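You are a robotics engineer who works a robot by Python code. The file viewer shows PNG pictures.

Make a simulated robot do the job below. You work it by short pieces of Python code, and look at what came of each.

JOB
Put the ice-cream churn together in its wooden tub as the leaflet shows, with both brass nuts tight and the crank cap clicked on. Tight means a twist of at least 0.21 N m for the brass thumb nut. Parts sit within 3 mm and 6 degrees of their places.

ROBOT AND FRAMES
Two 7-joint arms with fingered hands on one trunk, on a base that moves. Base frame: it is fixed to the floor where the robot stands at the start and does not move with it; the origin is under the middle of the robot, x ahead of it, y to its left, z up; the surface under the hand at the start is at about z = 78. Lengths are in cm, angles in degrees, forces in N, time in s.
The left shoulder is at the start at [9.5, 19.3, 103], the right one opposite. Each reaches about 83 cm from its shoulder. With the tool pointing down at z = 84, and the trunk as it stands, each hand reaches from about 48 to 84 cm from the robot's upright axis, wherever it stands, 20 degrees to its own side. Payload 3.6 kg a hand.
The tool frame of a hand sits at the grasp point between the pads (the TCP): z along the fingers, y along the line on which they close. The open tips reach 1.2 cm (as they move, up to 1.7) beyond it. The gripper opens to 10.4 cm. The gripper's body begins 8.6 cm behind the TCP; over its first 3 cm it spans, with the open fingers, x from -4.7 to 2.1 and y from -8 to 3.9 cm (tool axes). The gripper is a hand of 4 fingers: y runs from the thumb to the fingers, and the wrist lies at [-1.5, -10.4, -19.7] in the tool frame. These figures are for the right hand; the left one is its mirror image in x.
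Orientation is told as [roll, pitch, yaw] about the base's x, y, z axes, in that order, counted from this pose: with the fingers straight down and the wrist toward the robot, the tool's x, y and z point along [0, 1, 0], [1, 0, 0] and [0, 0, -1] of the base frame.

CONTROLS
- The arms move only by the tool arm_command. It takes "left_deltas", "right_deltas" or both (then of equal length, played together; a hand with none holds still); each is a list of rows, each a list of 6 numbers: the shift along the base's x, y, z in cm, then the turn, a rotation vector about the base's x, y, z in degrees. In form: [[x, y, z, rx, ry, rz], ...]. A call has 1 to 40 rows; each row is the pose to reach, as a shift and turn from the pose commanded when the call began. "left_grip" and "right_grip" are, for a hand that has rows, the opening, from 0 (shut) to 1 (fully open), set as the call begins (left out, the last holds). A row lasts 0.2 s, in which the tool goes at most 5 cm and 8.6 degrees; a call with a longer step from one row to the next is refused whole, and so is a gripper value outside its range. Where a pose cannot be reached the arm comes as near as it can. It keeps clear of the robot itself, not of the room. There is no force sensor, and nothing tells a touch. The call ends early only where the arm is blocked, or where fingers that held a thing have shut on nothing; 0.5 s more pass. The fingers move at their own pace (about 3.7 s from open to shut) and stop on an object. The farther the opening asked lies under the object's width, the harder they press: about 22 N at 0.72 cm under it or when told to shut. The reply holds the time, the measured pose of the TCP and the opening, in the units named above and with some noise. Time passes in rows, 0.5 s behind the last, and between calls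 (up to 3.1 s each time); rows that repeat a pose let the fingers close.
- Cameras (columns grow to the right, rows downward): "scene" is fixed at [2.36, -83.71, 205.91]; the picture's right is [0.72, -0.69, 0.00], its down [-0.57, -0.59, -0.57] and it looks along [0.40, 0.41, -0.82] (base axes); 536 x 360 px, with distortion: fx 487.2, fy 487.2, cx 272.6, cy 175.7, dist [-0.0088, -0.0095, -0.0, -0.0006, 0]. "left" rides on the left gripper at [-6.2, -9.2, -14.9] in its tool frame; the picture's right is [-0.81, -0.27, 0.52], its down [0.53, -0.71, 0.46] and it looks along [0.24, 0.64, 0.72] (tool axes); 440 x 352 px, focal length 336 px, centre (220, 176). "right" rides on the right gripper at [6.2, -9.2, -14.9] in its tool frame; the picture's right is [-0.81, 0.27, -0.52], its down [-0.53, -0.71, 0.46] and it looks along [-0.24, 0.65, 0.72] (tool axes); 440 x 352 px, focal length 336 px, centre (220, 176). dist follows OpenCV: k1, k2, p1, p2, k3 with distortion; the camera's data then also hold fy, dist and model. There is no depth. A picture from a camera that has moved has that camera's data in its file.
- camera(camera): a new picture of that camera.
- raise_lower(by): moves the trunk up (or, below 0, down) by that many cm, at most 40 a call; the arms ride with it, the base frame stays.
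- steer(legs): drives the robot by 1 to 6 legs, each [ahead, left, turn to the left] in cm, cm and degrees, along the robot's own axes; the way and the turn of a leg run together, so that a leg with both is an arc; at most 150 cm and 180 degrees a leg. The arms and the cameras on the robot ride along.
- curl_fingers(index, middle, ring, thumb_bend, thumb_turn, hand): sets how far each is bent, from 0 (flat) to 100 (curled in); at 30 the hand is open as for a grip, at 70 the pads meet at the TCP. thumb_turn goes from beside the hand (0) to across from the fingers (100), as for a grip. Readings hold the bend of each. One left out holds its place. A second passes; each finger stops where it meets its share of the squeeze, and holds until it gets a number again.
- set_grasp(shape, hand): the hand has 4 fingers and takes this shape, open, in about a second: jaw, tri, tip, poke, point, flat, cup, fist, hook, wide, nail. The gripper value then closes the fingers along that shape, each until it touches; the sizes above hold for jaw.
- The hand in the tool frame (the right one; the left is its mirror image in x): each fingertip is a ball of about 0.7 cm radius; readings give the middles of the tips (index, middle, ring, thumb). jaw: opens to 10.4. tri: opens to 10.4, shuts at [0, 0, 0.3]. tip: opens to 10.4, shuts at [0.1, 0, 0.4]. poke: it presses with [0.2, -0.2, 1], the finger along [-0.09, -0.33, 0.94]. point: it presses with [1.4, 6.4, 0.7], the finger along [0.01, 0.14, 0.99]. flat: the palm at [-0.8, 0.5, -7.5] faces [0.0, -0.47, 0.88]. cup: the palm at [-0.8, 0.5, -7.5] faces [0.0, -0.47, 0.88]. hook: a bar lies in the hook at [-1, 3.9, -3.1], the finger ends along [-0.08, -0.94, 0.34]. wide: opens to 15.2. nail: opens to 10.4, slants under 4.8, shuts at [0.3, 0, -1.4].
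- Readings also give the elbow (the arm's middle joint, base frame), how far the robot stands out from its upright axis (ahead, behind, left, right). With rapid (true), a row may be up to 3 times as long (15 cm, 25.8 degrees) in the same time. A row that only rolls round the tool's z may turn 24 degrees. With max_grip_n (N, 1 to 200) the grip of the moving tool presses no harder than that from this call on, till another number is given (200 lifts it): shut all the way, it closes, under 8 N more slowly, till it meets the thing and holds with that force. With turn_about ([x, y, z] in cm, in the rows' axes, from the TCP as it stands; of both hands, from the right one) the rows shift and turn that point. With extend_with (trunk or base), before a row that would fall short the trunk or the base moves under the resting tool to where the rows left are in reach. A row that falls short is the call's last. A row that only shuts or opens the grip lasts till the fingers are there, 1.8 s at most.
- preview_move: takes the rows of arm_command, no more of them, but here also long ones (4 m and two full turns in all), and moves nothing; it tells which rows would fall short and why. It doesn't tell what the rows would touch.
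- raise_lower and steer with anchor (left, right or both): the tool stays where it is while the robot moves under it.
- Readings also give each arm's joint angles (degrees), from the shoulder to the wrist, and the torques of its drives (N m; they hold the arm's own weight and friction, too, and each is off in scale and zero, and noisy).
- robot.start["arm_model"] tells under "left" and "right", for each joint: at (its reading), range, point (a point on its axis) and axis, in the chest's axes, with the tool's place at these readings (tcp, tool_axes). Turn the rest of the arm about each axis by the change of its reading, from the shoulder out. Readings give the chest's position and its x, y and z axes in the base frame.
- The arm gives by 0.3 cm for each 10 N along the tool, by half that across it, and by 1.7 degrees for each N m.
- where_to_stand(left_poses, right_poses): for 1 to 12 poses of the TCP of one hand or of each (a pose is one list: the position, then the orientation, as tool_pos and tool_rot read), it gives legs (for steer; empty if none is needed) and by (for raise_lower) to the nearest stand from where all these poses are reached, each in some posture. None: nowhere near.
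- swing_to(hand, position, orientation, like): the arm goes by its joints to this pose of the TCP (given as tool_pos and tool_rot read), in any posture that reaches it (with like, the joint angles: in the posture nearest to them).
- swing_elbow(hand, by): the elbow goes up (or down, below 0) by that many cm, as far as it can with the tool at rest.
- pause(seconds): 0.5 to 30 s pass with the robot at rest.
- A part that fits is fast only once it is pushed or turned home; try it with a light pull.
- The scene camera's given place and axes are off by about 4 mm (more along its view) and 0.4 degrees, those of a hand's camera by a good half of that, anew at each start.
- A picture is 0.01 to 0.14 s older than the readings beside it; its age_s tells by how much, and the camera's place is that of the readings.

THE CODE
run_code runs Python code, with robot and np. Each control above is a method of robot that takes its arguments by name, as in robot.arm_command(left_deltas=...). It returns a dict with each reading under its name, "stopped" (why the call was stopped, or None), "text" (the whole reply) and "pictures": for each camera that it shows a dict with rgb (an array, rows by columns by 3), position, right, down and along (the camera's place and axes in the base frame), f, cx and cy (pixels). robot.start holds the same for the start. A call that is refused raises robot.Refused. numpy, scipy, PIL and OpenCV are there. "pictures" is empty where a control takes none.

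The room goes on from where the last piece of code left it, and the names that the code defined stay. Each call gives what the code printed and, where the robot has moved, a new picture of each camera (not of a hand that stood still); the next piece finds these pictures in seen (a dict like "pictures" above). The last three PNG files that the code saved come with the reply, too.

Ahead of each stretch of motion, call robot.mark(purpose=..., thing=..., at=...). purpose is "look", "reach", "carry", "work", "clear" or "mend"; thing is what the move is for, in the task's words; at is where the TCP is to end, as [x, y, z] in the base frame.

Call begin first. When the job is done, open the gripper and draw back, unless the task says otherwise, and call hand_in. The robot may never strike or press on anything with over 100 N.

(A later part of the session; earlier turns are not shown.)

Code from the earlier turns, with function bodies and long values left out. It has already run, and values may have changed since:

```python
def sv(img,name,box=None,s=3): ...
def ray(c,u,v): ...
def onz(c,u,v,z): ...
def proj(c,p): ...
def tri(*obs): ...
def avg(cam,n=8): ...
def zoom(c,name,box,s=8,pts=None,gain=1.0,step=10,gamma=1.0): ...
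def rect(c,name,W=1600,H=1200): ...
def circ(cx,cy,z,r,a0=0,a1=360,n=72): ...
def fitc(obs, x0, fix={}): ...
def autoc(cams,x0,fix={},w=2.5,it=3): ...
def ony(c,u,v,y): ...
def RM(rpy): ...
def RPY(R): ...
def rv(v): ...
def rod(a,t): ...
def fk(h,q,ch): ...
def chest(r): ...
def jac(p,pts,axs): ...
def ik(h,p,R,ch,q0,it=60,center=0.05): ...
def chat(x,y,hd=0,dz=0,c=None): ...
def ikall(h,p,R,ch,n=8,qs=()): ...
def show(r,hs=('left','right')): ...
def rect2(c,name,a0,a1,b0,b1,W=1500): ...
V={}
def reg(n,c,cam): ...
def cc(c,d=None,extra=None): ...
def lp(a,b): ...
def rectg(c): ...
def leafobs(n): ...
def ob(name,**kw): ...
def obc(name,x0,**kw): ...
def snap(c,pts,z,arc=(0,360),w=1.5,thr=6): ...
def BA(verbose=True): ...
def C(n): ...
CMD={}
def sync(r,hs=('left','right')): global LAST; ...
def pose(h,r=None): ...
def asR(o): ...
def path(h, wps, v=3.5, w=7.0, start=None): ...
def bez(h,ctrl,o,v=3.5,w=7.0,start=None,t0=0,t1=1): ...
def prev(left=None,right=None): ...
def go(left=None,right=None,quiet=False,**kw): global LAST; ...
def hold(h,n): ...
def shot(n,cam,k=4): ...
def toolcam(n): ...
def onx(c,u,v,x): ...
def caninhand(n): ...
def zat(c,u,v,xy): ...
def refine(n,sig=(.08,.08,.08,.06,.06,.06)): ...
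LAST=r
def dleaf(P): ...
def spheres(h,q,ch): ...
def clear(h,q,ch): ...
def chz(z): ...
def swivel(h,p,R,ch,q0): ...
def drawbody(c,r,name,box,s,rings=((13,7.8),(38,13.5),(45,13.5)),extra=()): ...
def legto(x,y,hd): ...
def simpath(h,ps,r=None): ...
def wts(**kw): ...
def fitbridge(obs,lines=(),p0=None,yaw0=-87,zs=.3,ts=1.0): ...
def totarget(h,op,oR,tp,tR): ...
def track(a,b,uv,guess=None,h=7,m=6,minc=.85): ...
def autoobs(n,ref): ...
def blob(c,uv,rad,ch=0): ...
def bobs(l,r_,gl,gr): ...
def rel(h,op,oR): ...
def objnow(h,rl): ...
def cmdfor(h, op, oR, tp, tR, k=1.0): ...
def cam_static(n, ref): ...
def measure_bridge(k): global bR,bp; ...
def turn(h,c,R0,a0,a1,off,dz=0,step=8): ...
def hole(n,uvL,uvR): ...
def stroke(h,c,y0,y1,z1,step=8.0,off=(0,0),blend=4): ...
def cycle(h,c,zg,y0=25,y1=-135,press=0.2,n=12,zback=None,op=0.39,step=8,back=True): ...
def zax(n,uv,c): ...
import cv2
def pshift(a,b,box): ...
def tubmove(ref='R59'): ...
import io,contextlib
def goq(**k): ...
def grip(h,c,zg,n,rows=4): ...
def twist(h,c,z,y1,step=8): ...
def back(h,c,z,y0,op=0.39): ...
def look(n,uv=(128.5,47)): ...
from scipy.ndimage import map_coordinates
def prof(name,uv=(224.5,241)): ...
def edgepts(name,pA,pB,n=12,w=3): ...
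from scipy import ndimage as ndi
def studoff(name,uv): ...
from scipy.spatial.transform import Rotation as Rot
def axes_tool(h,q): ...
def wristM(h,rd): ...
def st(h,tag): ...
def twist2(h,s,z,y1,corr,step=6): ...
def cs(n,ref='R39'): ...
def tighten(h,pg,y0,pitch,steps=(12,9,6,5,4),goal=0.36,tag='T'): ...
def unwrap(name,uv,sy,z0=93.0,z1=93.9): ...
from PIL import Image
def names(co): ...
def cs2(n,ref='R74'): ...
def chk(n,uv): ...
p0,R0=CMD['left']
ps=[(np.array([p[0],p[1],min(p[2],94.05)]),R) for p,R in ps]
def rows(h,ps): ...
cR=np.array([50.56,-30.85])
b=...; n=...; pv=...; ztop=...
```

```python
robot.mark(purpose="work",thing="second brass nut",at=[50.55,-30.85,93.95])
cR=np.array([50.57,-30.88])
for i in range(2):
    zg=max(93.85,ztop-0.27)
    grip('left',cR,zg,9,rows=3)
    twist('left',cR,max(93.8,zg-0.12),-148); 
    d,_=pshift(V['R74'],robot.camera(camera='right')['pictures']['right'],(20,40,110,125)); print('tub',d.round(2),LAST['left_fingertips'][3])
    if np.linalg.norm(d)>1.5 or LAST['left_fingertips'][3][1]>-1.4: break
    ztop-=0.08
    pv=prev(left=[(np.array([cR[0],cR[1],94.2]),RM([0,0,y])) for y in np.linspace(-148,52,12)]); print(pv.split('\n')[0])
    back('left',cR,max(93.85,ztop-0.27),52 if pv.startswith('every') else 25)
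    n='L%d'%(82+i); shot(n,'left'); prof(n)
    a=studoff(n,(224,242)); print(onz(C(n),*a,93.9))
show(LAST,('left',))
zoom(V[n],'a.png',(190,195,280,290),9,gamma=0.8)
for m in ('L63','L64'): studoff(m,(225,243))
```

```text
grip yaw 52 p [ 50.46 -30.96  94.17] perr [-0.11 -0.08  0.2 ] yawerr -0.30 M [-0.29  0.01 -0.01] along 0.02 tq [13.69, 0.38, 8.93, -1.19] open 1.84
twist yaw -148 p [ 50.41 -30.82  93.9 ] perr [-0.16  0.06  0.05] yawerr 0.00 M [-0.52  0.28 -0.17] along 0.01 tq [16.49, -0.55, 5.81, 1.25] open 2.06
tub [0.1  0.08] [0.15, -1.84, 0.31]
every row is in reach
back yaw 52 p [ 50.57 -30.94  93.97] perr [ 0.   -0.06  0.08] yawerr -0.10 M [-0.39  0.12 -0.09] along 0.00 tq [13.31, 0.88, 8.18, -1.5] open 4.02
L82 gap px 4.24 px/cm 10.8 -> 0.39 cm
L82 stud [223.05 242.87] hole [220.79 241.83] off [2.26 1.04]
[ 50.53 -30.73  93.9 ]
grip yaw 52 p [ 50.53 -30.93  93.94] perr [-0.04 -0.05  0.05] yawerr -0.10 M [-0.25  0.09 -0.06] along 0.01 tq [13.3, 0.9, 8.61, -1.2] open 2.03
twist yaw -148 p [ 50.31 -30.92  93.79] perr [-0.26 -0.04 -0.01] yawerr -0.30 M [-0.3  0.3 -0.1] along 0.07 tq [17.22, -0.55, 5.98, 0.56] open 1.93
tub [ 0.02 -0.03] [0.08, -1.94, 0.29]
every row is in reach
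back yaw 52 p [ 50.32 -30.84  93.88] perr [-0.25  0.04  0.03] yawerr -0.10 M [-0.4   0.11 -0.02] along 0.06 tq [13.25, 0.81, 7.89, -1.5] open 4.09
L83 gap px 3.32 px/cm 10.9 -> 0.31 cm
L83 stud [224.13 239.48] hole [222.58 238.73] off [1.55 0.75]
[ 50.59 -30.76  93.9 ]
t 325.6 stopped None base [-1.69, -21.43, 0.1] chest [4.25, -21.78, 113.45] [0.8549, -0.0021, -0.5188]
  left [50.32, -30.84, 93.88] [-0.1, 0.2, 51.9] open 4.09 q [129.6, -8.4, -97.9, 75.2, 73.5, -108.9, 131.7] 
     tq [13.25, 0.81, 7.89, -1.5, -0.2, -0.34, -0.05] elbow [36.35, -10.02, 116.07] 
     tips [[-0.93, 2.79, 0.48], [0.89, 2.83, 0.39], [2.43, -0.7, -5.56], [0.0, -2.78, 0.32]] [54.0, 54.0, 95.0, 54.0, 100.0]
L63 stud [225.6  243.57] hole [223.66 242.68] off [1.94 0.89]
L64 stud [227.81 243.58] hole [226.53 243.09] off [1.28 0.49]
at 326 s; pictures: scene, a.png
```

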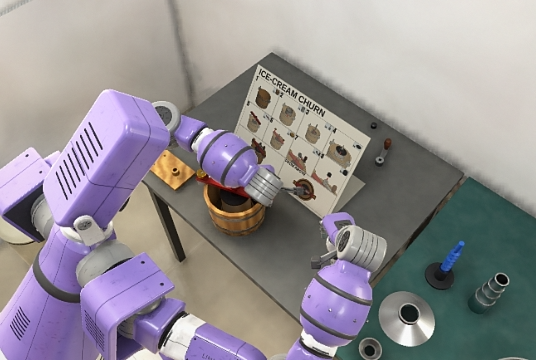

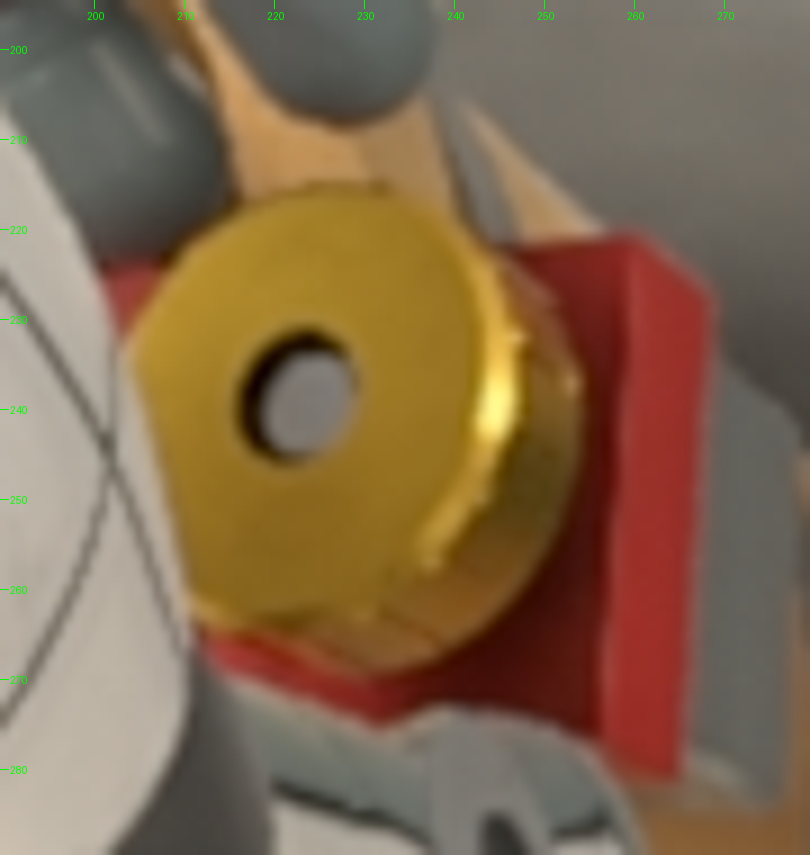

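```python
robot.mark(purpose="work",thing="second brass nut",at=[50.55,-30.85,93.85])
cR=np.array([50.61,-30.82])
grip('left',cR,93.83,9,rows=3)
twist('left',cR,93.8,-148)
d,_=pshift(V['R74'],robot.camera(camera='right')['pictures']['right'],(20,40,110,125)); print('tub',d.round(2),LAST['left_fingertips'])
if np.linalg.norm(d)<1.5 and LAST['left_fingertips'][3][1]<-1.4:
    back('left',cR,93.8,52)
    n='L84'; shot(n,'left')
    a=studoff(n,(224,241)); print(onz(C(n),*a,93.9))
    zoom(V[n],'a.png',(190,195,280,290),9,gamma=0.8)
# mean tool-frame camera
TC=dict(toolcam('L84'))
for key in ('position','right','down','along'):
    TC[key]=np.mean([toolcam('L%d'%k)[key] for k in (58,59,60,61,62,63,64,65,66,70,72,73,74,75,76,77,78,79,80,81,82,83,84)],0)
print({k:np.round(TC[k],3) for k in ('position','right','down','along')})
for nm,uv,z in (('L53',(224.79,241.09),-0.14),('L74',(224.28,240.11),-0.15),('67g',(223.82,245.53),0.03),('67a',(226.91,243.4),-0.06),('T1g',(224.72,245.64),-0.27),('T10',(224.54,244.62),-0.29),('T11',(227.14,243.09),-0.27),('T12',(230.19,240.78),-0.27),('now',a,pose('left')[0][2]-93.9)):
    print(nm,onz(TC,*uv,z).round(2))
```

```text
grip yaw 52 p [ 50.43 -30.81  93.86] perr [-0.18  0.01  0.03] yawerr -0.30 M [-0.55  0.16 -0.18] along -0.05 tq [14.69, 1.28, 9.0, -1.55] open 2.71
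twist yaw -148 p [ 50.51 -30.81  93.74] perr [-0.1   0.01 -0.06] yawerr 0.30 M [-0.87  0.21 -0.19] along -0.01 tq [17.22, -1.68, 6.7, 0.95] open 2.22
tub [ 0.01 -0.  ] [[-0.88, 1.75, 0.41], [0.94, 1.94, 0.17], [2.46, -0.47, -6.52], [-0.03, -1.83, 0.22]]
back yaw 52 p [ 50.61 -30.91  93.87] perr [ 0.   -0.09  0.07] yawerr -0.20 M [-0.39  0.   -0.03] along 0.00 tq [13.26, 0.54, 8.28, -1.78] open 4.0
L84 stud [221.99 242.64] hole [221.2  242.47] off [0.79 0.17]
[ 50.56 -30.77  93.9 ]
{'position': array([ -6.17,  -9.1 , -15.01]), 'right': array([-0.81, -0.28,  0.52]), 'down': array([ 0.53, -0.71,  0.46]), 'along': array([0.24, 0.64, 0.72])}
L53 [-0.12 -0.03 -0.14]
L74 [-0.12  0.03 -0.15]
67g [ 0.08 -0.14  0.03]
67a [-0.16 -0.17 -0.06]
T1g [-0.09 -0.35 -0.27]
T10 [-0.1  -0.3  -0.29]
T11 [-0.27 -0.29 -0.27]
T12 [-0.47 -0.27 -0.27]
now [ 0.11  0.04 -0.03]
at 338 s; pictures: scene, a.png
```

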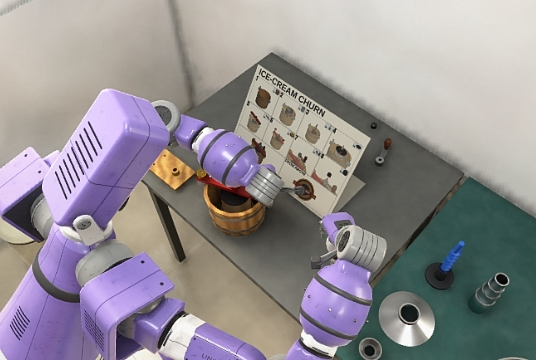

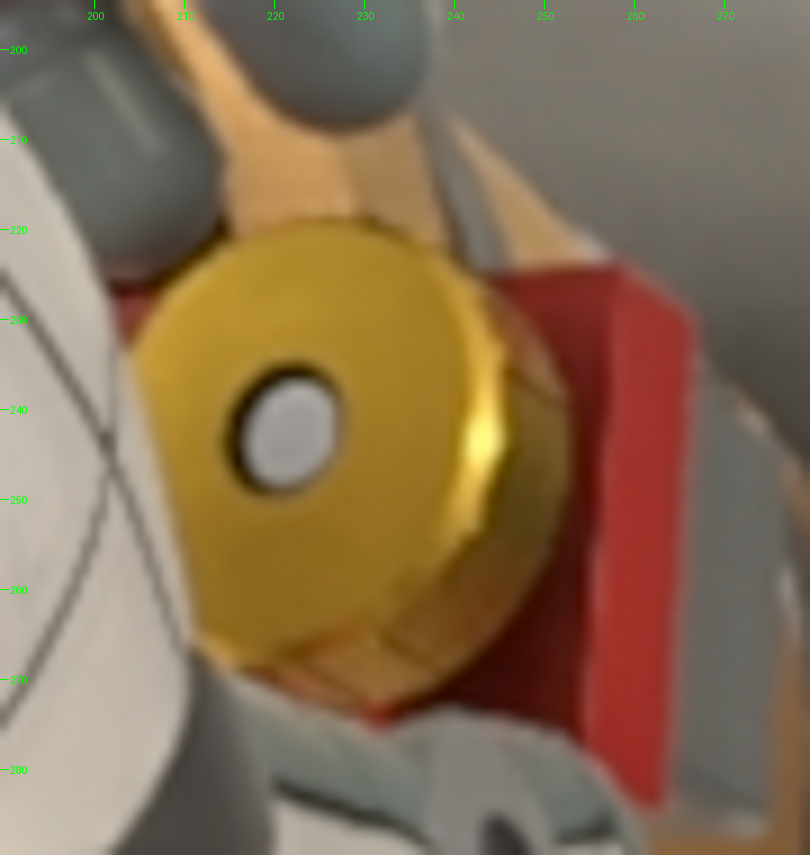

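```python
def nutx(name,uv,zt):
    with contextlib.redirect_stdout(io.StringIO()):
        a=studoff(name,uv); a=studoff(name,a)
    return a,onz(TC,*a,zt)
robot.mark(purpose="work",thing="second brass nut",at=[50.6,-30.82,93.85])
h='left'; y=52.0; pc=np.array([50.63,-30.80,93.8])
goq(left=[(pc,RM([0,0,y]))]*5,left_grip=0.0,max_grip_n=200); st(h,'grip'); print('   ',LAST['left_fingertips'])
shot('U0','left',3); uv,nx=nutx('U0',(223,242),pose('left')[0][2]-93.9); print('    nut',uv.round(1),nx.round(2))
k=1; onset=None; lagmax=0; HIST=[('U0',uv)]
while y>-85:
    s=(30 if k==1 else 14) if onset is None else 6
    R=RM([0,0,y]); dx=float(np.clip(0.8*(nx[0]-0.02),-0.2,0.12)); pn=pc+dx*R[:,0]
    n=int(np.ceil(s/7)); ps=[(pc+(pn-pc)*i/n,RM([0,0,y-s*i/n])) for i in range(1,n+1)]
    y-=s; pc=pn
    goq(left=ps); e,mr=st(h,'twist'); ft=np.array(LAST['left_fingertips']); print('   ',ft.tolist())
    nm='U%d'%k; shot(nm,'left',3); k+=1
    if ft[3,1]>-1.5: print('thumb off'); break
    uv,nx=nutx(nm,uv,pose('left')[0][2]-93.9); lag=nx[0]-ft[3,0]; print('    nut',uv.round(1),nx.round(2),'lag %.2f'%lag); HIST.append((nm,uv))
    if onset is None and (lag>0.2 or mr>0.19): onset=y
    lagmax=max(lagmax,lag)
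    if mr>0.38 or nx[0]<-0.33 or lag>0.95 or (lagmax>0.3 and lag<0.05) or (onset is not None and onset-y>=36): break
p0,R0=CMD['left']
robot.mark(purpose="clear",thing="second brass nut",at=[50.6,-30.8,96.3])
ft=np.array(LAST['left_fingertips'])
pre=[(p0,R0)]*2 if ft[3,1]<-1.5 else []
goq(left=pre+[(p0+np.array([0,0,z]),R0) for z in (0.9,1.8,2.5)],left_grip=0.42); st('left','open')
shot('L85','left');shot('R85','right')
print('tub',pshift(V['R74'],V['R85'],(20,40,110,125)))
zoom(V['L85'],'a.png',(200,200,300,300),8,gamma=0.8)
zoom(V[nm],'b.png',(190,195,280,290),9,gamma=0.8)
```

```text
grip yaw 52 p [ 50.62 -30.94  93.84] perr [-0.01 -0.14  0.04] yawerr -0.30 M [-0.57  0.5  -0.45] along -0.13 tq [13.7, 1.13, 8.48, -1.84] open 2.19
    [[-0.95, 1.32, 0.36], [0.76, 2.32, 0.46], [2.41, -0.55, -6.52], [-0.01, -1.88, 0.33]]
    nut [219.9 242.3] [ 0.2   0.11 -0.06]
twist yaw 22 p [ 50.48 -30.85  93.8 ] perr [-0.06 -0.12  0.  ] yawerr -0.10 M [-0.71  0.67 -0.19] along 0.19 tq [13.85, 2.61, 8.29, -1.96] open 2.09
    [[-0.86, 1.67, 0.44], [0.95, 1.69, 0.25], [2.42, -0.42, -6.57], [-0.34, -1.81, 0.33]]
    nut [222.7 239.3] [-0.02  0.15 -0.1 ] lag 0.32
twist yaw 16 p [ 50.43 -30.8   93.84] perr [-0.12 -0.04  0.04] yawerr 0.50 M [-0.55  0.39  0.  ] along 0.22 tq [14.07, 1.93, 9.24, -1.65] open 2.05
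    [[-0.87, 1.69, 0.37], [1.0, 1.6, 0.16], [2.42, -0.42, -6.57], [-0.2, -1.71, 0.23]]
    nut [223.9 238.6] [-0.09  0.18 -0.06] lag 0.11
twist yaw 10 p [ 50.49 -30.84  93.84] perr [-0.08  0.    0.04] yawerr 0.20 M [-0.61  0.04  0.15] along 0.19 tq [13.49, 1.43, 9.27, -2.0] open 2.05
    [[-0.77, 1.82, 0.5], [0.96, 1.79, 0.21], [2.42, -0.42, -6.57], [-0.13, -1.79, 0.3]]
    nut [222.9 239.7] [-0.01  0.15 -0.06] lag 0.12
twist yaw 4 p [ 50.5  -30.81  93.85] perr [-0.08  0.06  0.05] yawerr 0.10 M [-0.68 -0.05  0.21] along 0.21 tq [13.54, 1.24, 9.69, -2.39] open 2.04
    [[-0.77, 1.82, 0.5], [0.76, 1.69, 0.19], [2.42, -0.42, -6.57], [0.01, -1.82, 0.3]]
    nut [223.4 239.8] [-0.04  0.14 -0.05] lag -0.05
open yaw 4 p [ 50.48 -30.89  96.4 ] perr [-0.1  -0.02  0.1 ] yawerr -0.20 M [-0.35 -0.   -0.04] along -0.01 tq [13.35, 0.79, 9.93, -1.87] open 4.3
tub (array([-0.02, -0.03]), 0.9924678416311005)
at 346 s; pictures: scene, left, a.png, b.png
```

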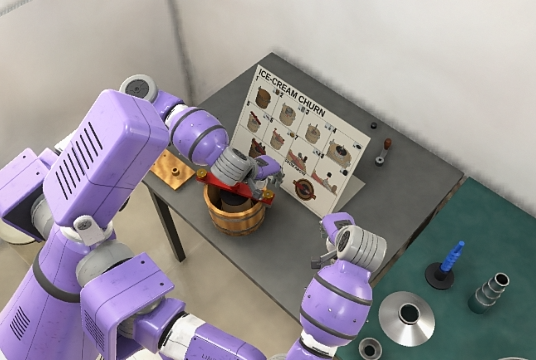

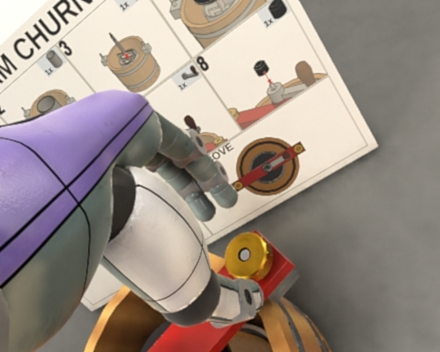

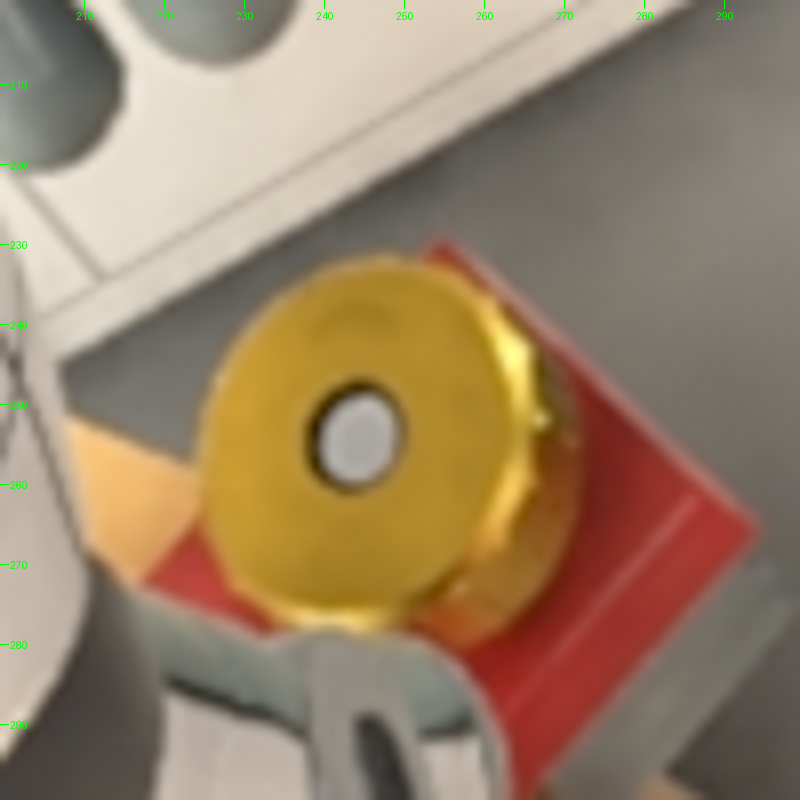

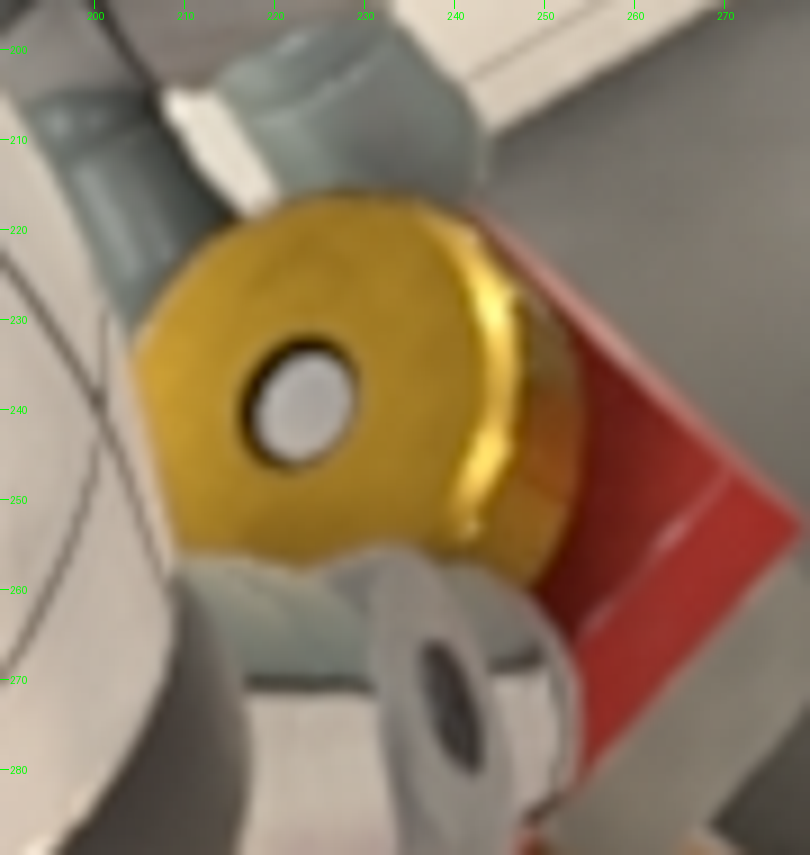

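```python
def unwrap2(name,uv,t0=-200,t1=40):
    c=C(name)
    with contextlib.redirect_stdout(io.StringIO()): a=studoff(name,uv)
    H=onz(c,*a,93.9); cam=np.array(c['position']); az=np.degrees(np.arctan2(cam[1]-H[1],cam[0]-H[0]))
    th=np.arange(t0,t1,0.5); zs=np.linspace(93.9,93.0,24)
    im=np.asarray(V[name]['rgb'],float); out=np.zeros((len(zs),len(th),3))
    for i,z in enumerate(zs):
        P=np.array([proj(c,np.array([H[0]+1.41*np.cos(np.radians(t)),H[1]+1.41*np.sin(np.radians(t)),z])) for t in th])
        for ch in range(3): out[i,:,ch]=map_coordinates(im[...,ch],[P[:,1],P[:,0]],order=3)
    out[:,np.abs((th-az+180)%360-180)>75]=0
    return out
def strips(lst,f1='a.png',f2='b.png',**kw):
    A_=[];B_=[]
    for n,uv in lst:
        u_=unwrap2(n,uv,**kw); g=u_.mean(2); hp=g/np.maximum(ndi.gaussian_filter1d(g,12,axis=1),5); sep=np.zeros((3,u_.shape[1],3))+255
        A_+=[np.clip(128+(hp-1)*900,0,255)[...,None]*np.ones(3),sep]; B_+=[255*(np.clip(u_,0,255)/255)**0.8,sep]
    for X,f in ((A_,f1),(B_,f2)):
        im=np.clip(np.vstack(X),0,255).astype(np.uint8); Image.fromarray(im).resize((im.shape[1]*3,im.shape[0]*3),Image.BICUBIC).save(f)
strips([('L84',(222,242.6))]+HIST+[('L85',(244,254))],t0=-220,t1=20)
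for n,uv in [('L84',(222,242.6))]+HIST+[('L85',(244,254))]: studoff(n,uv)
ims=[cv2.resize(np.asarray(V[n]['rgb'],np.float32)[190:300,180:290],None,fx=4,fy=4,interpolation=cv2.INTER_CUBIC) for n in ('U0','U1','U2','U3','U4','L67a')]
Image.fromarray(np.clip(np.vstack([np.hstack(ims[:3]),np.hstack(ims[3:])]),0,255).astype(np.uint8)).save('c.png')
```

```text
L84 stud [221.99 242.64] hole [221.21 242.48] off [0.79 0.16]
U0 stud [219.92 242.32] hole [219.12 241.97] off [0.8  0.35]
U1 stud [222.69 239.32] hole [222.02 238.77] off [0.67 0.55]
U2 stud [223.89 238.56] hole [223.11 238.08] off [0.78 0.47]
U3 stud [222.95 239.71] hole [222.33 239.33] off [0.62 0.38]
U4 stud [223.44 239.78] hole [222.83 239.32] off [0.61 0.46]
L85 stud [244.45 254.44] hole [244.   254.17] off [0.45 0.28]
at 346 s; pictures: a.png, b.png, c.png
```

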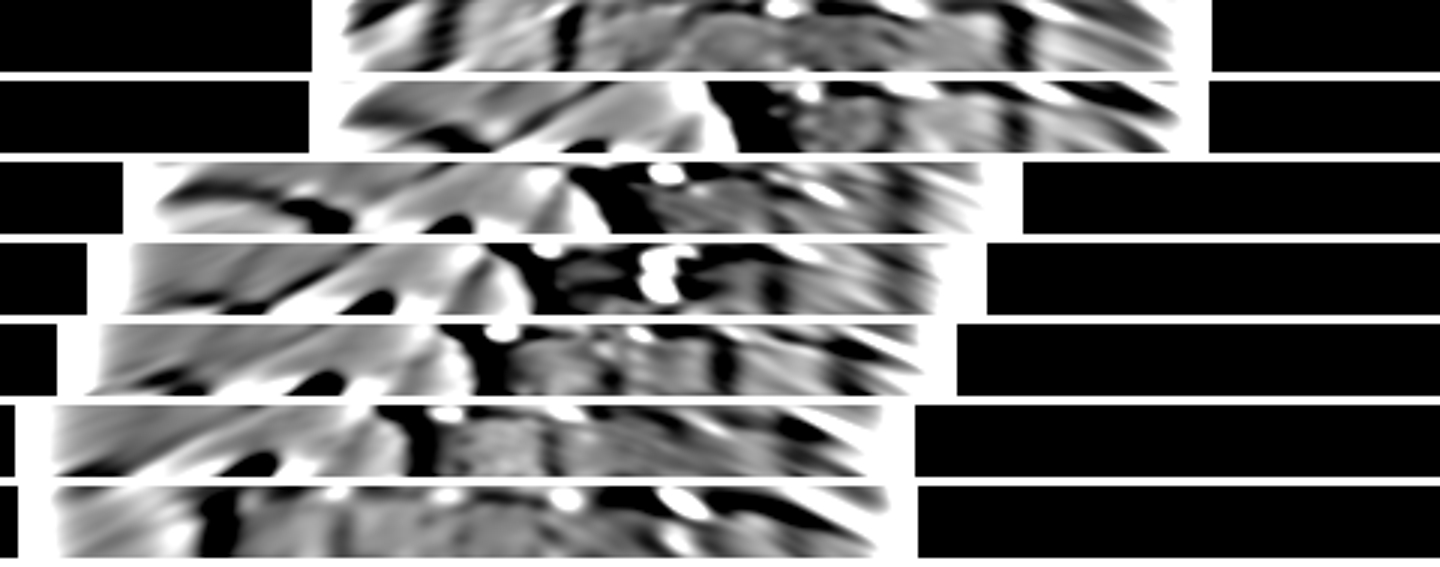

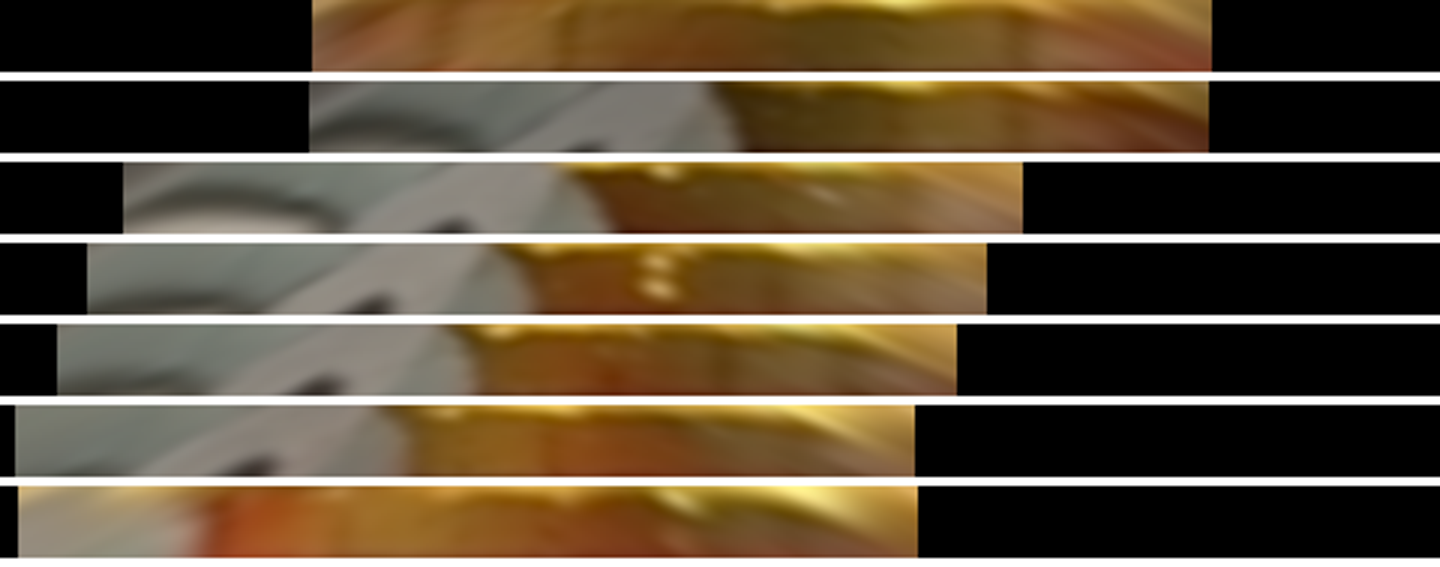

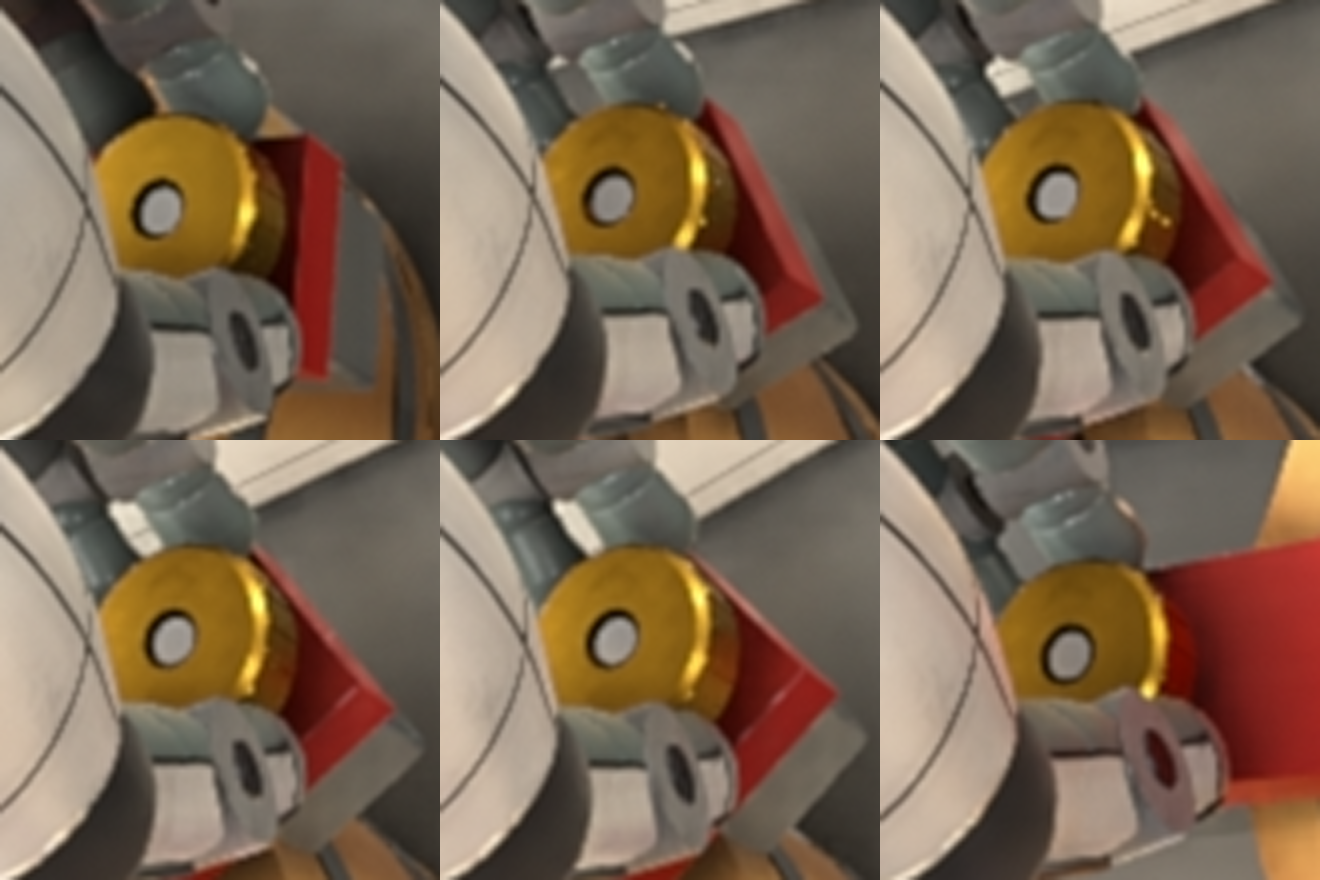

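```python
p0,R0=CMD['left']
pg=np.array([50.72,-30.77,93.97])
ps=[(p0+(pg-p0)*t,RM([0,-3*t,4+34*min(1,t*1.25)])) for t in (0.18,0.36,0.54,0.72,0.88,1.0)]
robot.mark(purpose="reach",thing="second brass nut",at=[50.7,-30.8,94.0])
goq(left=ps,left_grip=0.37); st('left','open')
shot('L86','left');shot('R86','right')
uv,nx=nutx('L86',(226,243),pose('left')[0][2]-93.9); print(uv,nx)
zoom(V['L86'],'a.png',(190,195,280,290),9,gamma=0.8)
zoom(V['R86'],'b.png',(110,30,180,95),13,gamma=0.8)
```

```text
open yaw 38 p [ 50.52 -30.88  94.14] perr [-0.2  -0.11  0.17] yawerr -0.10 M [-0.44 -0.01 -0.06] along -0.02 tq [13.3, 0.53, 8.58, -0.85] open 3.82
[225.79 244.62] [ 0.04 -0.03  0.24]
at 348 s; pictures: scene, left, a.png, b.png
```

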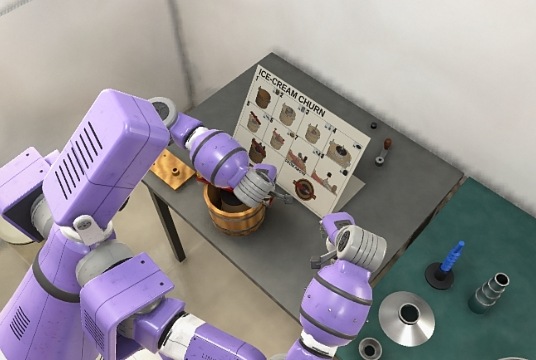

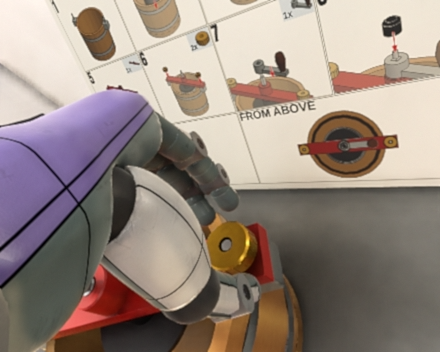

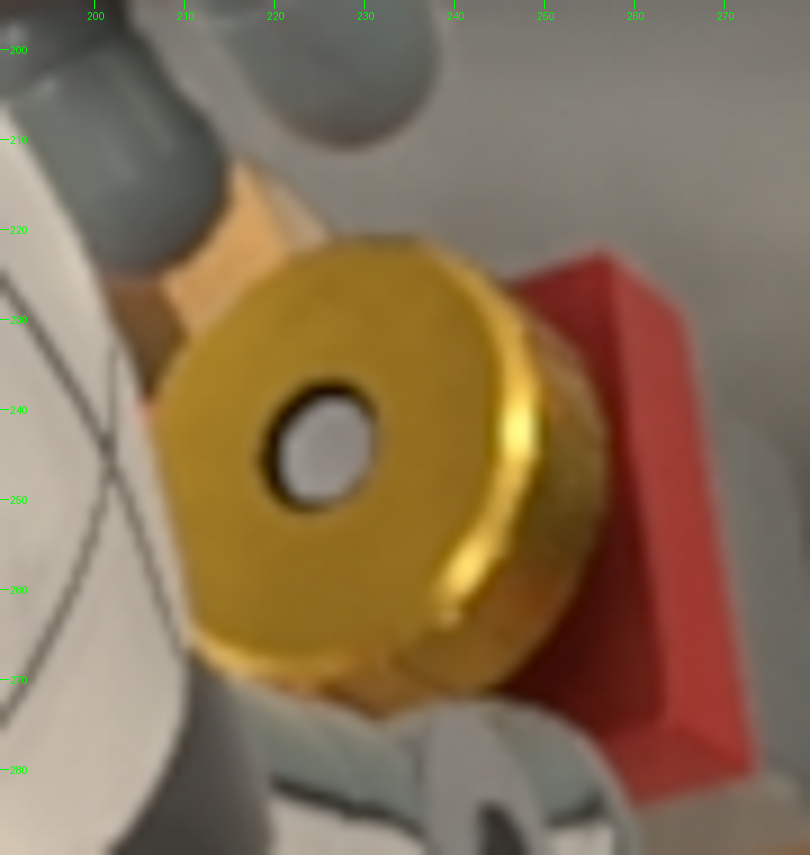

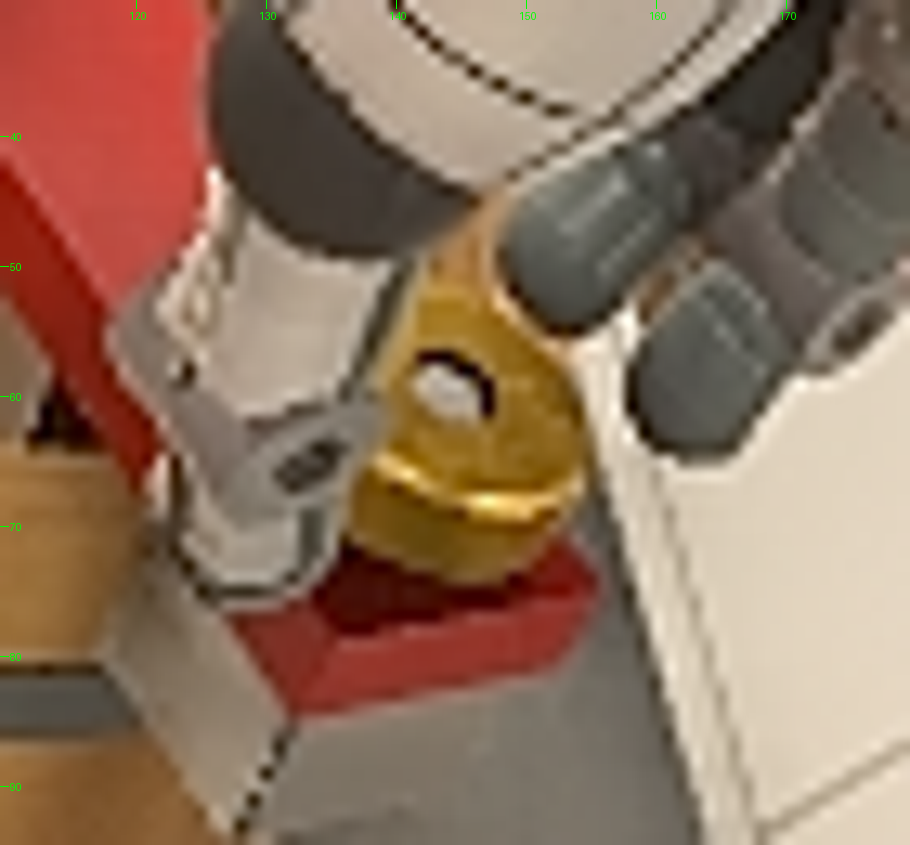

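```python
def tighten2(tag,pc,y,pitch,uv,zs=93.9,tot=64,step=8,goal=0.42,x0=0.05):
    h='left'; y0=y
    goq(left=[(pc,RM([0,pitch,y]))]*5,left_grip=0.0,max_grip_n=200); st(h,'grip'); print('   ',LAST['left_fingertips'])
    shot(tag+'0','left',3); uv,nx=nutx(tag+'0',uv,pose('left')[0][2]-zs); print('    nut',uv.round(1),nx.round(2))
    k=1; lagmax=0; H=[(tag+'0',uv)]
    while y0-y<tot:
        s=step
        R=RM([0,0,y]); dx=float(np.clip(0.8*(nx[0]-x0),-0.2,0.1)); pn=pc+dx*R[:,0]
        n=2; ps=[(pc+(pn-pc)*i/n,RM([0,pitch,y-s*i/n])) for i in range(1,n+1)]
        y-=s; pc=pn
        goq(left=ps); e,mr=st(h,'twist'); ft=np.array(LAST['left_fingertips']); print('   ',ft.tolist())
        nm=tag+'%d'%k; shot(nm,'left',3); k+=1
        if ft[3,1]>-1.4: print('thumb off'); break
        uv,nx=nutx(nm,uv,pose('left')[0][2]-zs); lag=nx[0]-ft[3,0]; print('    nut',uv.round(1),nx.round(2),'lag %.2f'%lag); H.append((nm,uv))
        lagmax=max(lagmax,lag)
        if mr>goal or nx[0]<-0.3 or lag>0.95 or (lagmax>0.35 and lag<0.0): break
    p0,R0=CMD['left']
    robot.mark(purpose="clear",thing="brass nut",at=[round(float(v),1) for v in p0+np.array([0,0,2.5])])
    ft=np.array(LAST['left_fingertips'])
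    pre=[(p0,R0)]*2 if ft[3,1]<-1.4 else []
    goq(left=pre+[(p0+np.array([0,0,z]),R0) for z in (0.9,1.8,2.5)],left_grip=0.42); st('left','open')
    return H
robot.mark(purpose="work",thing="second brass nut",at=[50.7,-30.8,94.0])
H2=tighten2('W',CMD['left'][0]+np.array([0,0,-0.07]),38.0,-3,(225.8,244.6))
shot('L87','left');shot('R87','right')
print('tub',pshift(V['R74'],V['R87'],(20,40,110,125)))
strips([('L86',(225.8,244.6))]+H2,t0=-230,t1=10)
```

```text
grip yaw 38 p [ 50.47 -30.86  93.94] perr [-0.25 -0.09  0.04] yawerr -0.30 M [-0.8   0.01 -0.13] along -0.06 tq [14.17, 1.85, 8.58, -2.25] open 1.89
    [[-0.84, 1.49, 0.3], [1.0, 1.58, 0.4], [2.61, -0.58, -6.36], [-0.04, -1.96, 0.23]]
    nut [223.9 242.6] [0.03 0.02 0.04]
twist yaw 30 p [ 50.46 -30.81  93.94] perr [-0.27 -0.03  0.04] yawerr 0.20 M [-0.89  0.03 -0.04] along 0.03 tq [14.39, 1.48, 8.53, -2.39] open 1.88
    [[-0.84, 1.49, 0.3], [0.99, 1.35, 0.24], [2.51, -0.53, -6.62], [-0.21, -1.95, 0.25]]
    nut [224.8 242.4] [-0.03  0.01  0.04] lag 0.18
twist yaw 22 p [ 50.51 -30.88  94.04] perr [-0.25 -0.04  0.14] yawerr 0.20 M [-0.91 -0.24  0.05] along -0.00 tq [14.5, 1.65, 9.17, -2.42] open 1.89
    [[-0.84, 1.49, 0.3], [0.93, 1.43, 0.31], [2.51, -0.53, -6.62], [-0.1, -1.91, 0.31]]
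    nut [224.7 242.4] [0.02 0.07 0.14] lag 0.12
twist yaw 14 p [ 50.52 -30.91  94.04] perr [-0.25 -0.05  0.14] yawerr 0.30 M [-1.09 -0.05 -0.1 ] along -0.04 tq [13.83, 1.01, 9.65, -2.92] open 1.81
    [[-0.87, 1.39, 0.35], [0.84, 1.47, 0.26], [2.51, -0.53, -6.62], [-0.02, -1.84, 0.31]]
    nut [224.5 242.6] [0.04 0.06 0.14] lag 0.06
twist yaw 6 p [ 50.52 -30.93  94.05] perr [-0.25 -0.06  0.15] yawerr 0.10 M [-0.98 -0.14 -0.02] along -0.02 tq [13.93, 1.34, 10.51, -2.57] open 1.81
    [[-0.87, 1.39, 0.35], [0.84, 1.47, 0.26], [2.51, -0.53, -6.62], [-0.02, -1.84, 0.31]]
    nut [224.5 242.7] [0.05 0.06 0.15] lag 0.07
twist yaw -2 p [ 50.53 -30.92  94.03] perr [-0.24 -0.04  0.13] yawerr -0.10 M [-0.85 -0.07 -0.03] along -0.01 tq [13.76, 1.61, 10.25, -3.11] open 1.84
    [[-0.87, 1.39, 0.35], [0.84, 1.47, 0.26], [2.51, -0.53, -6.62], [-0.11, -1.85, 0.32]]
    nut [224.8 242.5] [0.01 0.05 0.13] lag 0.12
twist yaw -10 p [ 50.54 -30.91  94.04] perr [-0.23 -0.    0.14] yawerr 0.00 M [-1.05  0.03 -0.02] along 0.07 tq [14.72, 1.05, 10.16, -2.88] open 1.82
    [[-0.87, 1.39, 0.35], [0.84, 1.47, 0.26], [2.51, -0.53, -6.62], [-0.11, -1.85, 0.32]]
    nut [225.2 242.6] [-0.    0.04  0.14] lag 0.11
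twist yaw -18 p [ 50.54 -30.91  94.05] perr [-0.23  0.03  0.15] yawerr 0.00 M [-1.08 -0.04 -0.06] along 0.00 tq [14.37, 1.13, 11.94, -3.55] open 1.82
    [[-0.87, 1.39, 0.35], [0.79, 1.41, 0.28], [2.51, -0.53, -6.62], [-0.11, -1.85, 0.32]]
    nut [225.6 242.5] [-0.02  0.04  0.15] lag 0.09
twist yaw -26 p [ 50.53 -30.93  94.06] perr [-0.22  0.07  0.16] yawerr 0.30 M [-0.9  -0.04  0.07] along 0.10 tq [13.53, 0.46, 11.48, -1.92] open 1.83
    [[-0.87, 1.39, 0.35], [0.74, 1.52, 0.3], [2.51, -0.53, -6.62], [-0.11, -1.85, 0.32]]
    nut [225.5 242.3] [-0.02  0.06  0.16] lag 0.09
open yaw -26 p [ 50.69 -30.94  96.38] perr [-0.06  0.06 -0.02] yawerr 0.00 M [-0.28  0.01  0.03] along 0.05 tq [13.4, 0.06, 10.59, -1.95] open 4.49
tub (array([ 0.02, -0.02]), 0.9279742820174606)
at 359 s; pictures: scene, left, a.png, b.png
```

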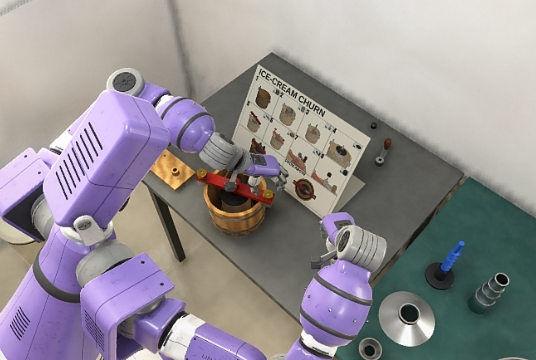

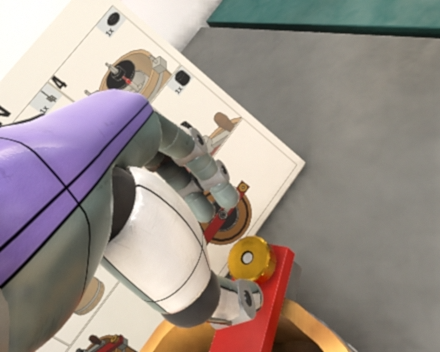

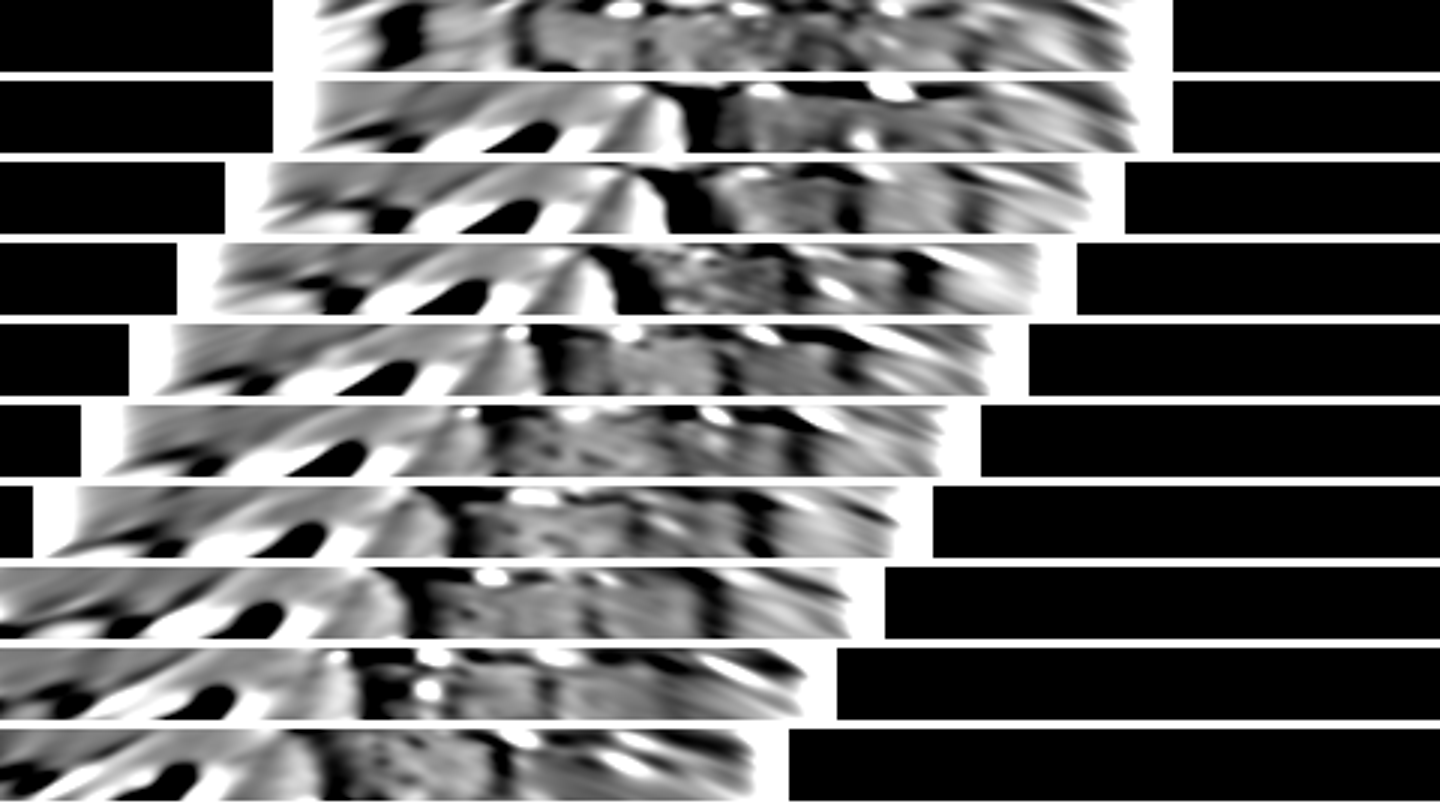

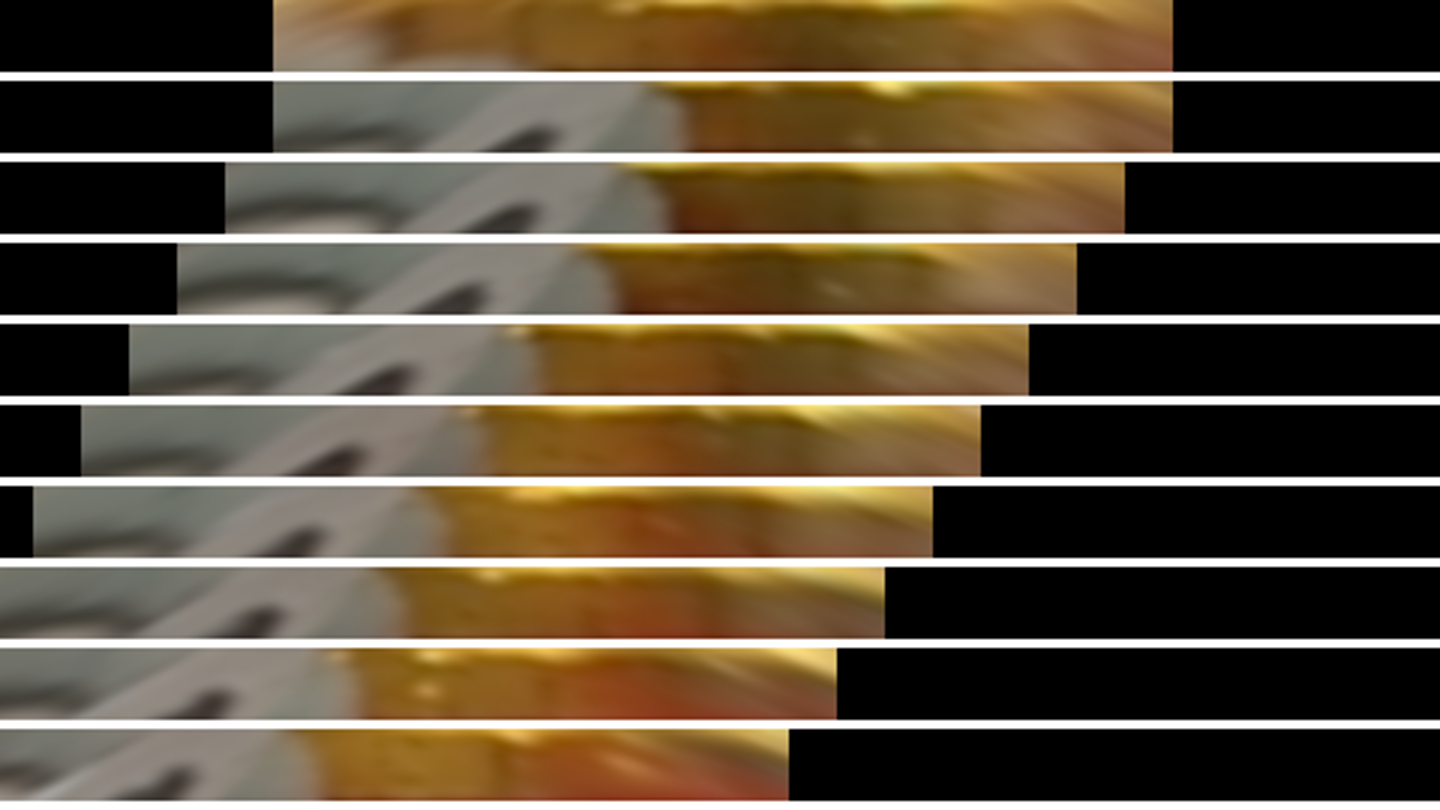

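```python
for n,uv in [('L86',(225.8,244.6))]+H2: studoff(n,uv)
studoff('L87',(247,257)); studoff('L85',(244,254))
for n,uv in (('L70',(226,241)),('T1g',(224.7,245.6)),('T10',(224.5,244.6)),('T11',(227,243)),('T12',(230,241))): studoff(n,uv)
def crop(n,uv,s=14):
    return cv2.resize(cv2.getRectSubPix(np.asarray(V[n]['rgb'],np.float32),(24,24),(float(uv[0]),float(uv[1]))),None,fx=s,fy=s,interpolation=cv2.INTER_CUBIC)
ims=[crop(*x) for x in (H2[0],H2[4],H2[-1],('L87',(247,257)),('T1g',(224.7,245.6)),('T11',(227,243)),('T12',(230.2,240.8)),('L66a',(227,241)))]
Image.fromarray(np.clip(np.vstack([np.hstack(ims[:4]),np.hstack(ims[4:])]),0,255).astype(np.uint8)).save('c.png')
```

```text
L86 stud [225.79 244.62] hole [225.14 244.15] off [0.65 0.48]
W0 stud [223.93 242.57] hole [223.31 241.99] off [0.62 0.58]
W1 stud [224.83 242.37] hole [224.18 241.77] off [0.65 0.61]
W2 stud [224.73 242.42] hole [224.11 241.95] off [0.62 0.48]
W3 stud [224.53 242.62] hole [223.91 242.2 ] off [0.63 0.42]
W4 stud [224.47 242.73] hole [223.91 242.34] off [0.56 0.39]
W5 stud [224.83 242.54] hole [224.27 242.16] off [0.57 0.38]
W6 stud [225.15 242.58] hole [224.68 242.15] off [0.47 0.43]
W7 stud [225.61 242.5 ] hole [225.02 242.16] off [0.59 0.34]
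W8 stud [225.5  242.33] hole [224.94 241.99] off [0.56 0.34]
L87 stud [247.07 257.49] hole [246.73 257.11] off [0.34 0.38]
L85 stud [244.45 254.44] hole [244.   254.17] off [0.45 0.28]
L70 stud [226.28 240.98] hole [225.83 240.59] off [0.45 0.39]
T1g stud [224.71 245.64] hole [224.25 245.31] off [0.46 0.32]
T10 stud [224.54 244.62] hole [224.11 244.3 ] off [0.43 0.33]
T11 stud [227.14 243.09] hole [226.74 242.72] off [0.39 0.37]
T12 stud [230.2  240.79] hole [229.89 240.33] off [0.31 0.46]
at 359 s; pictures: c.png
```

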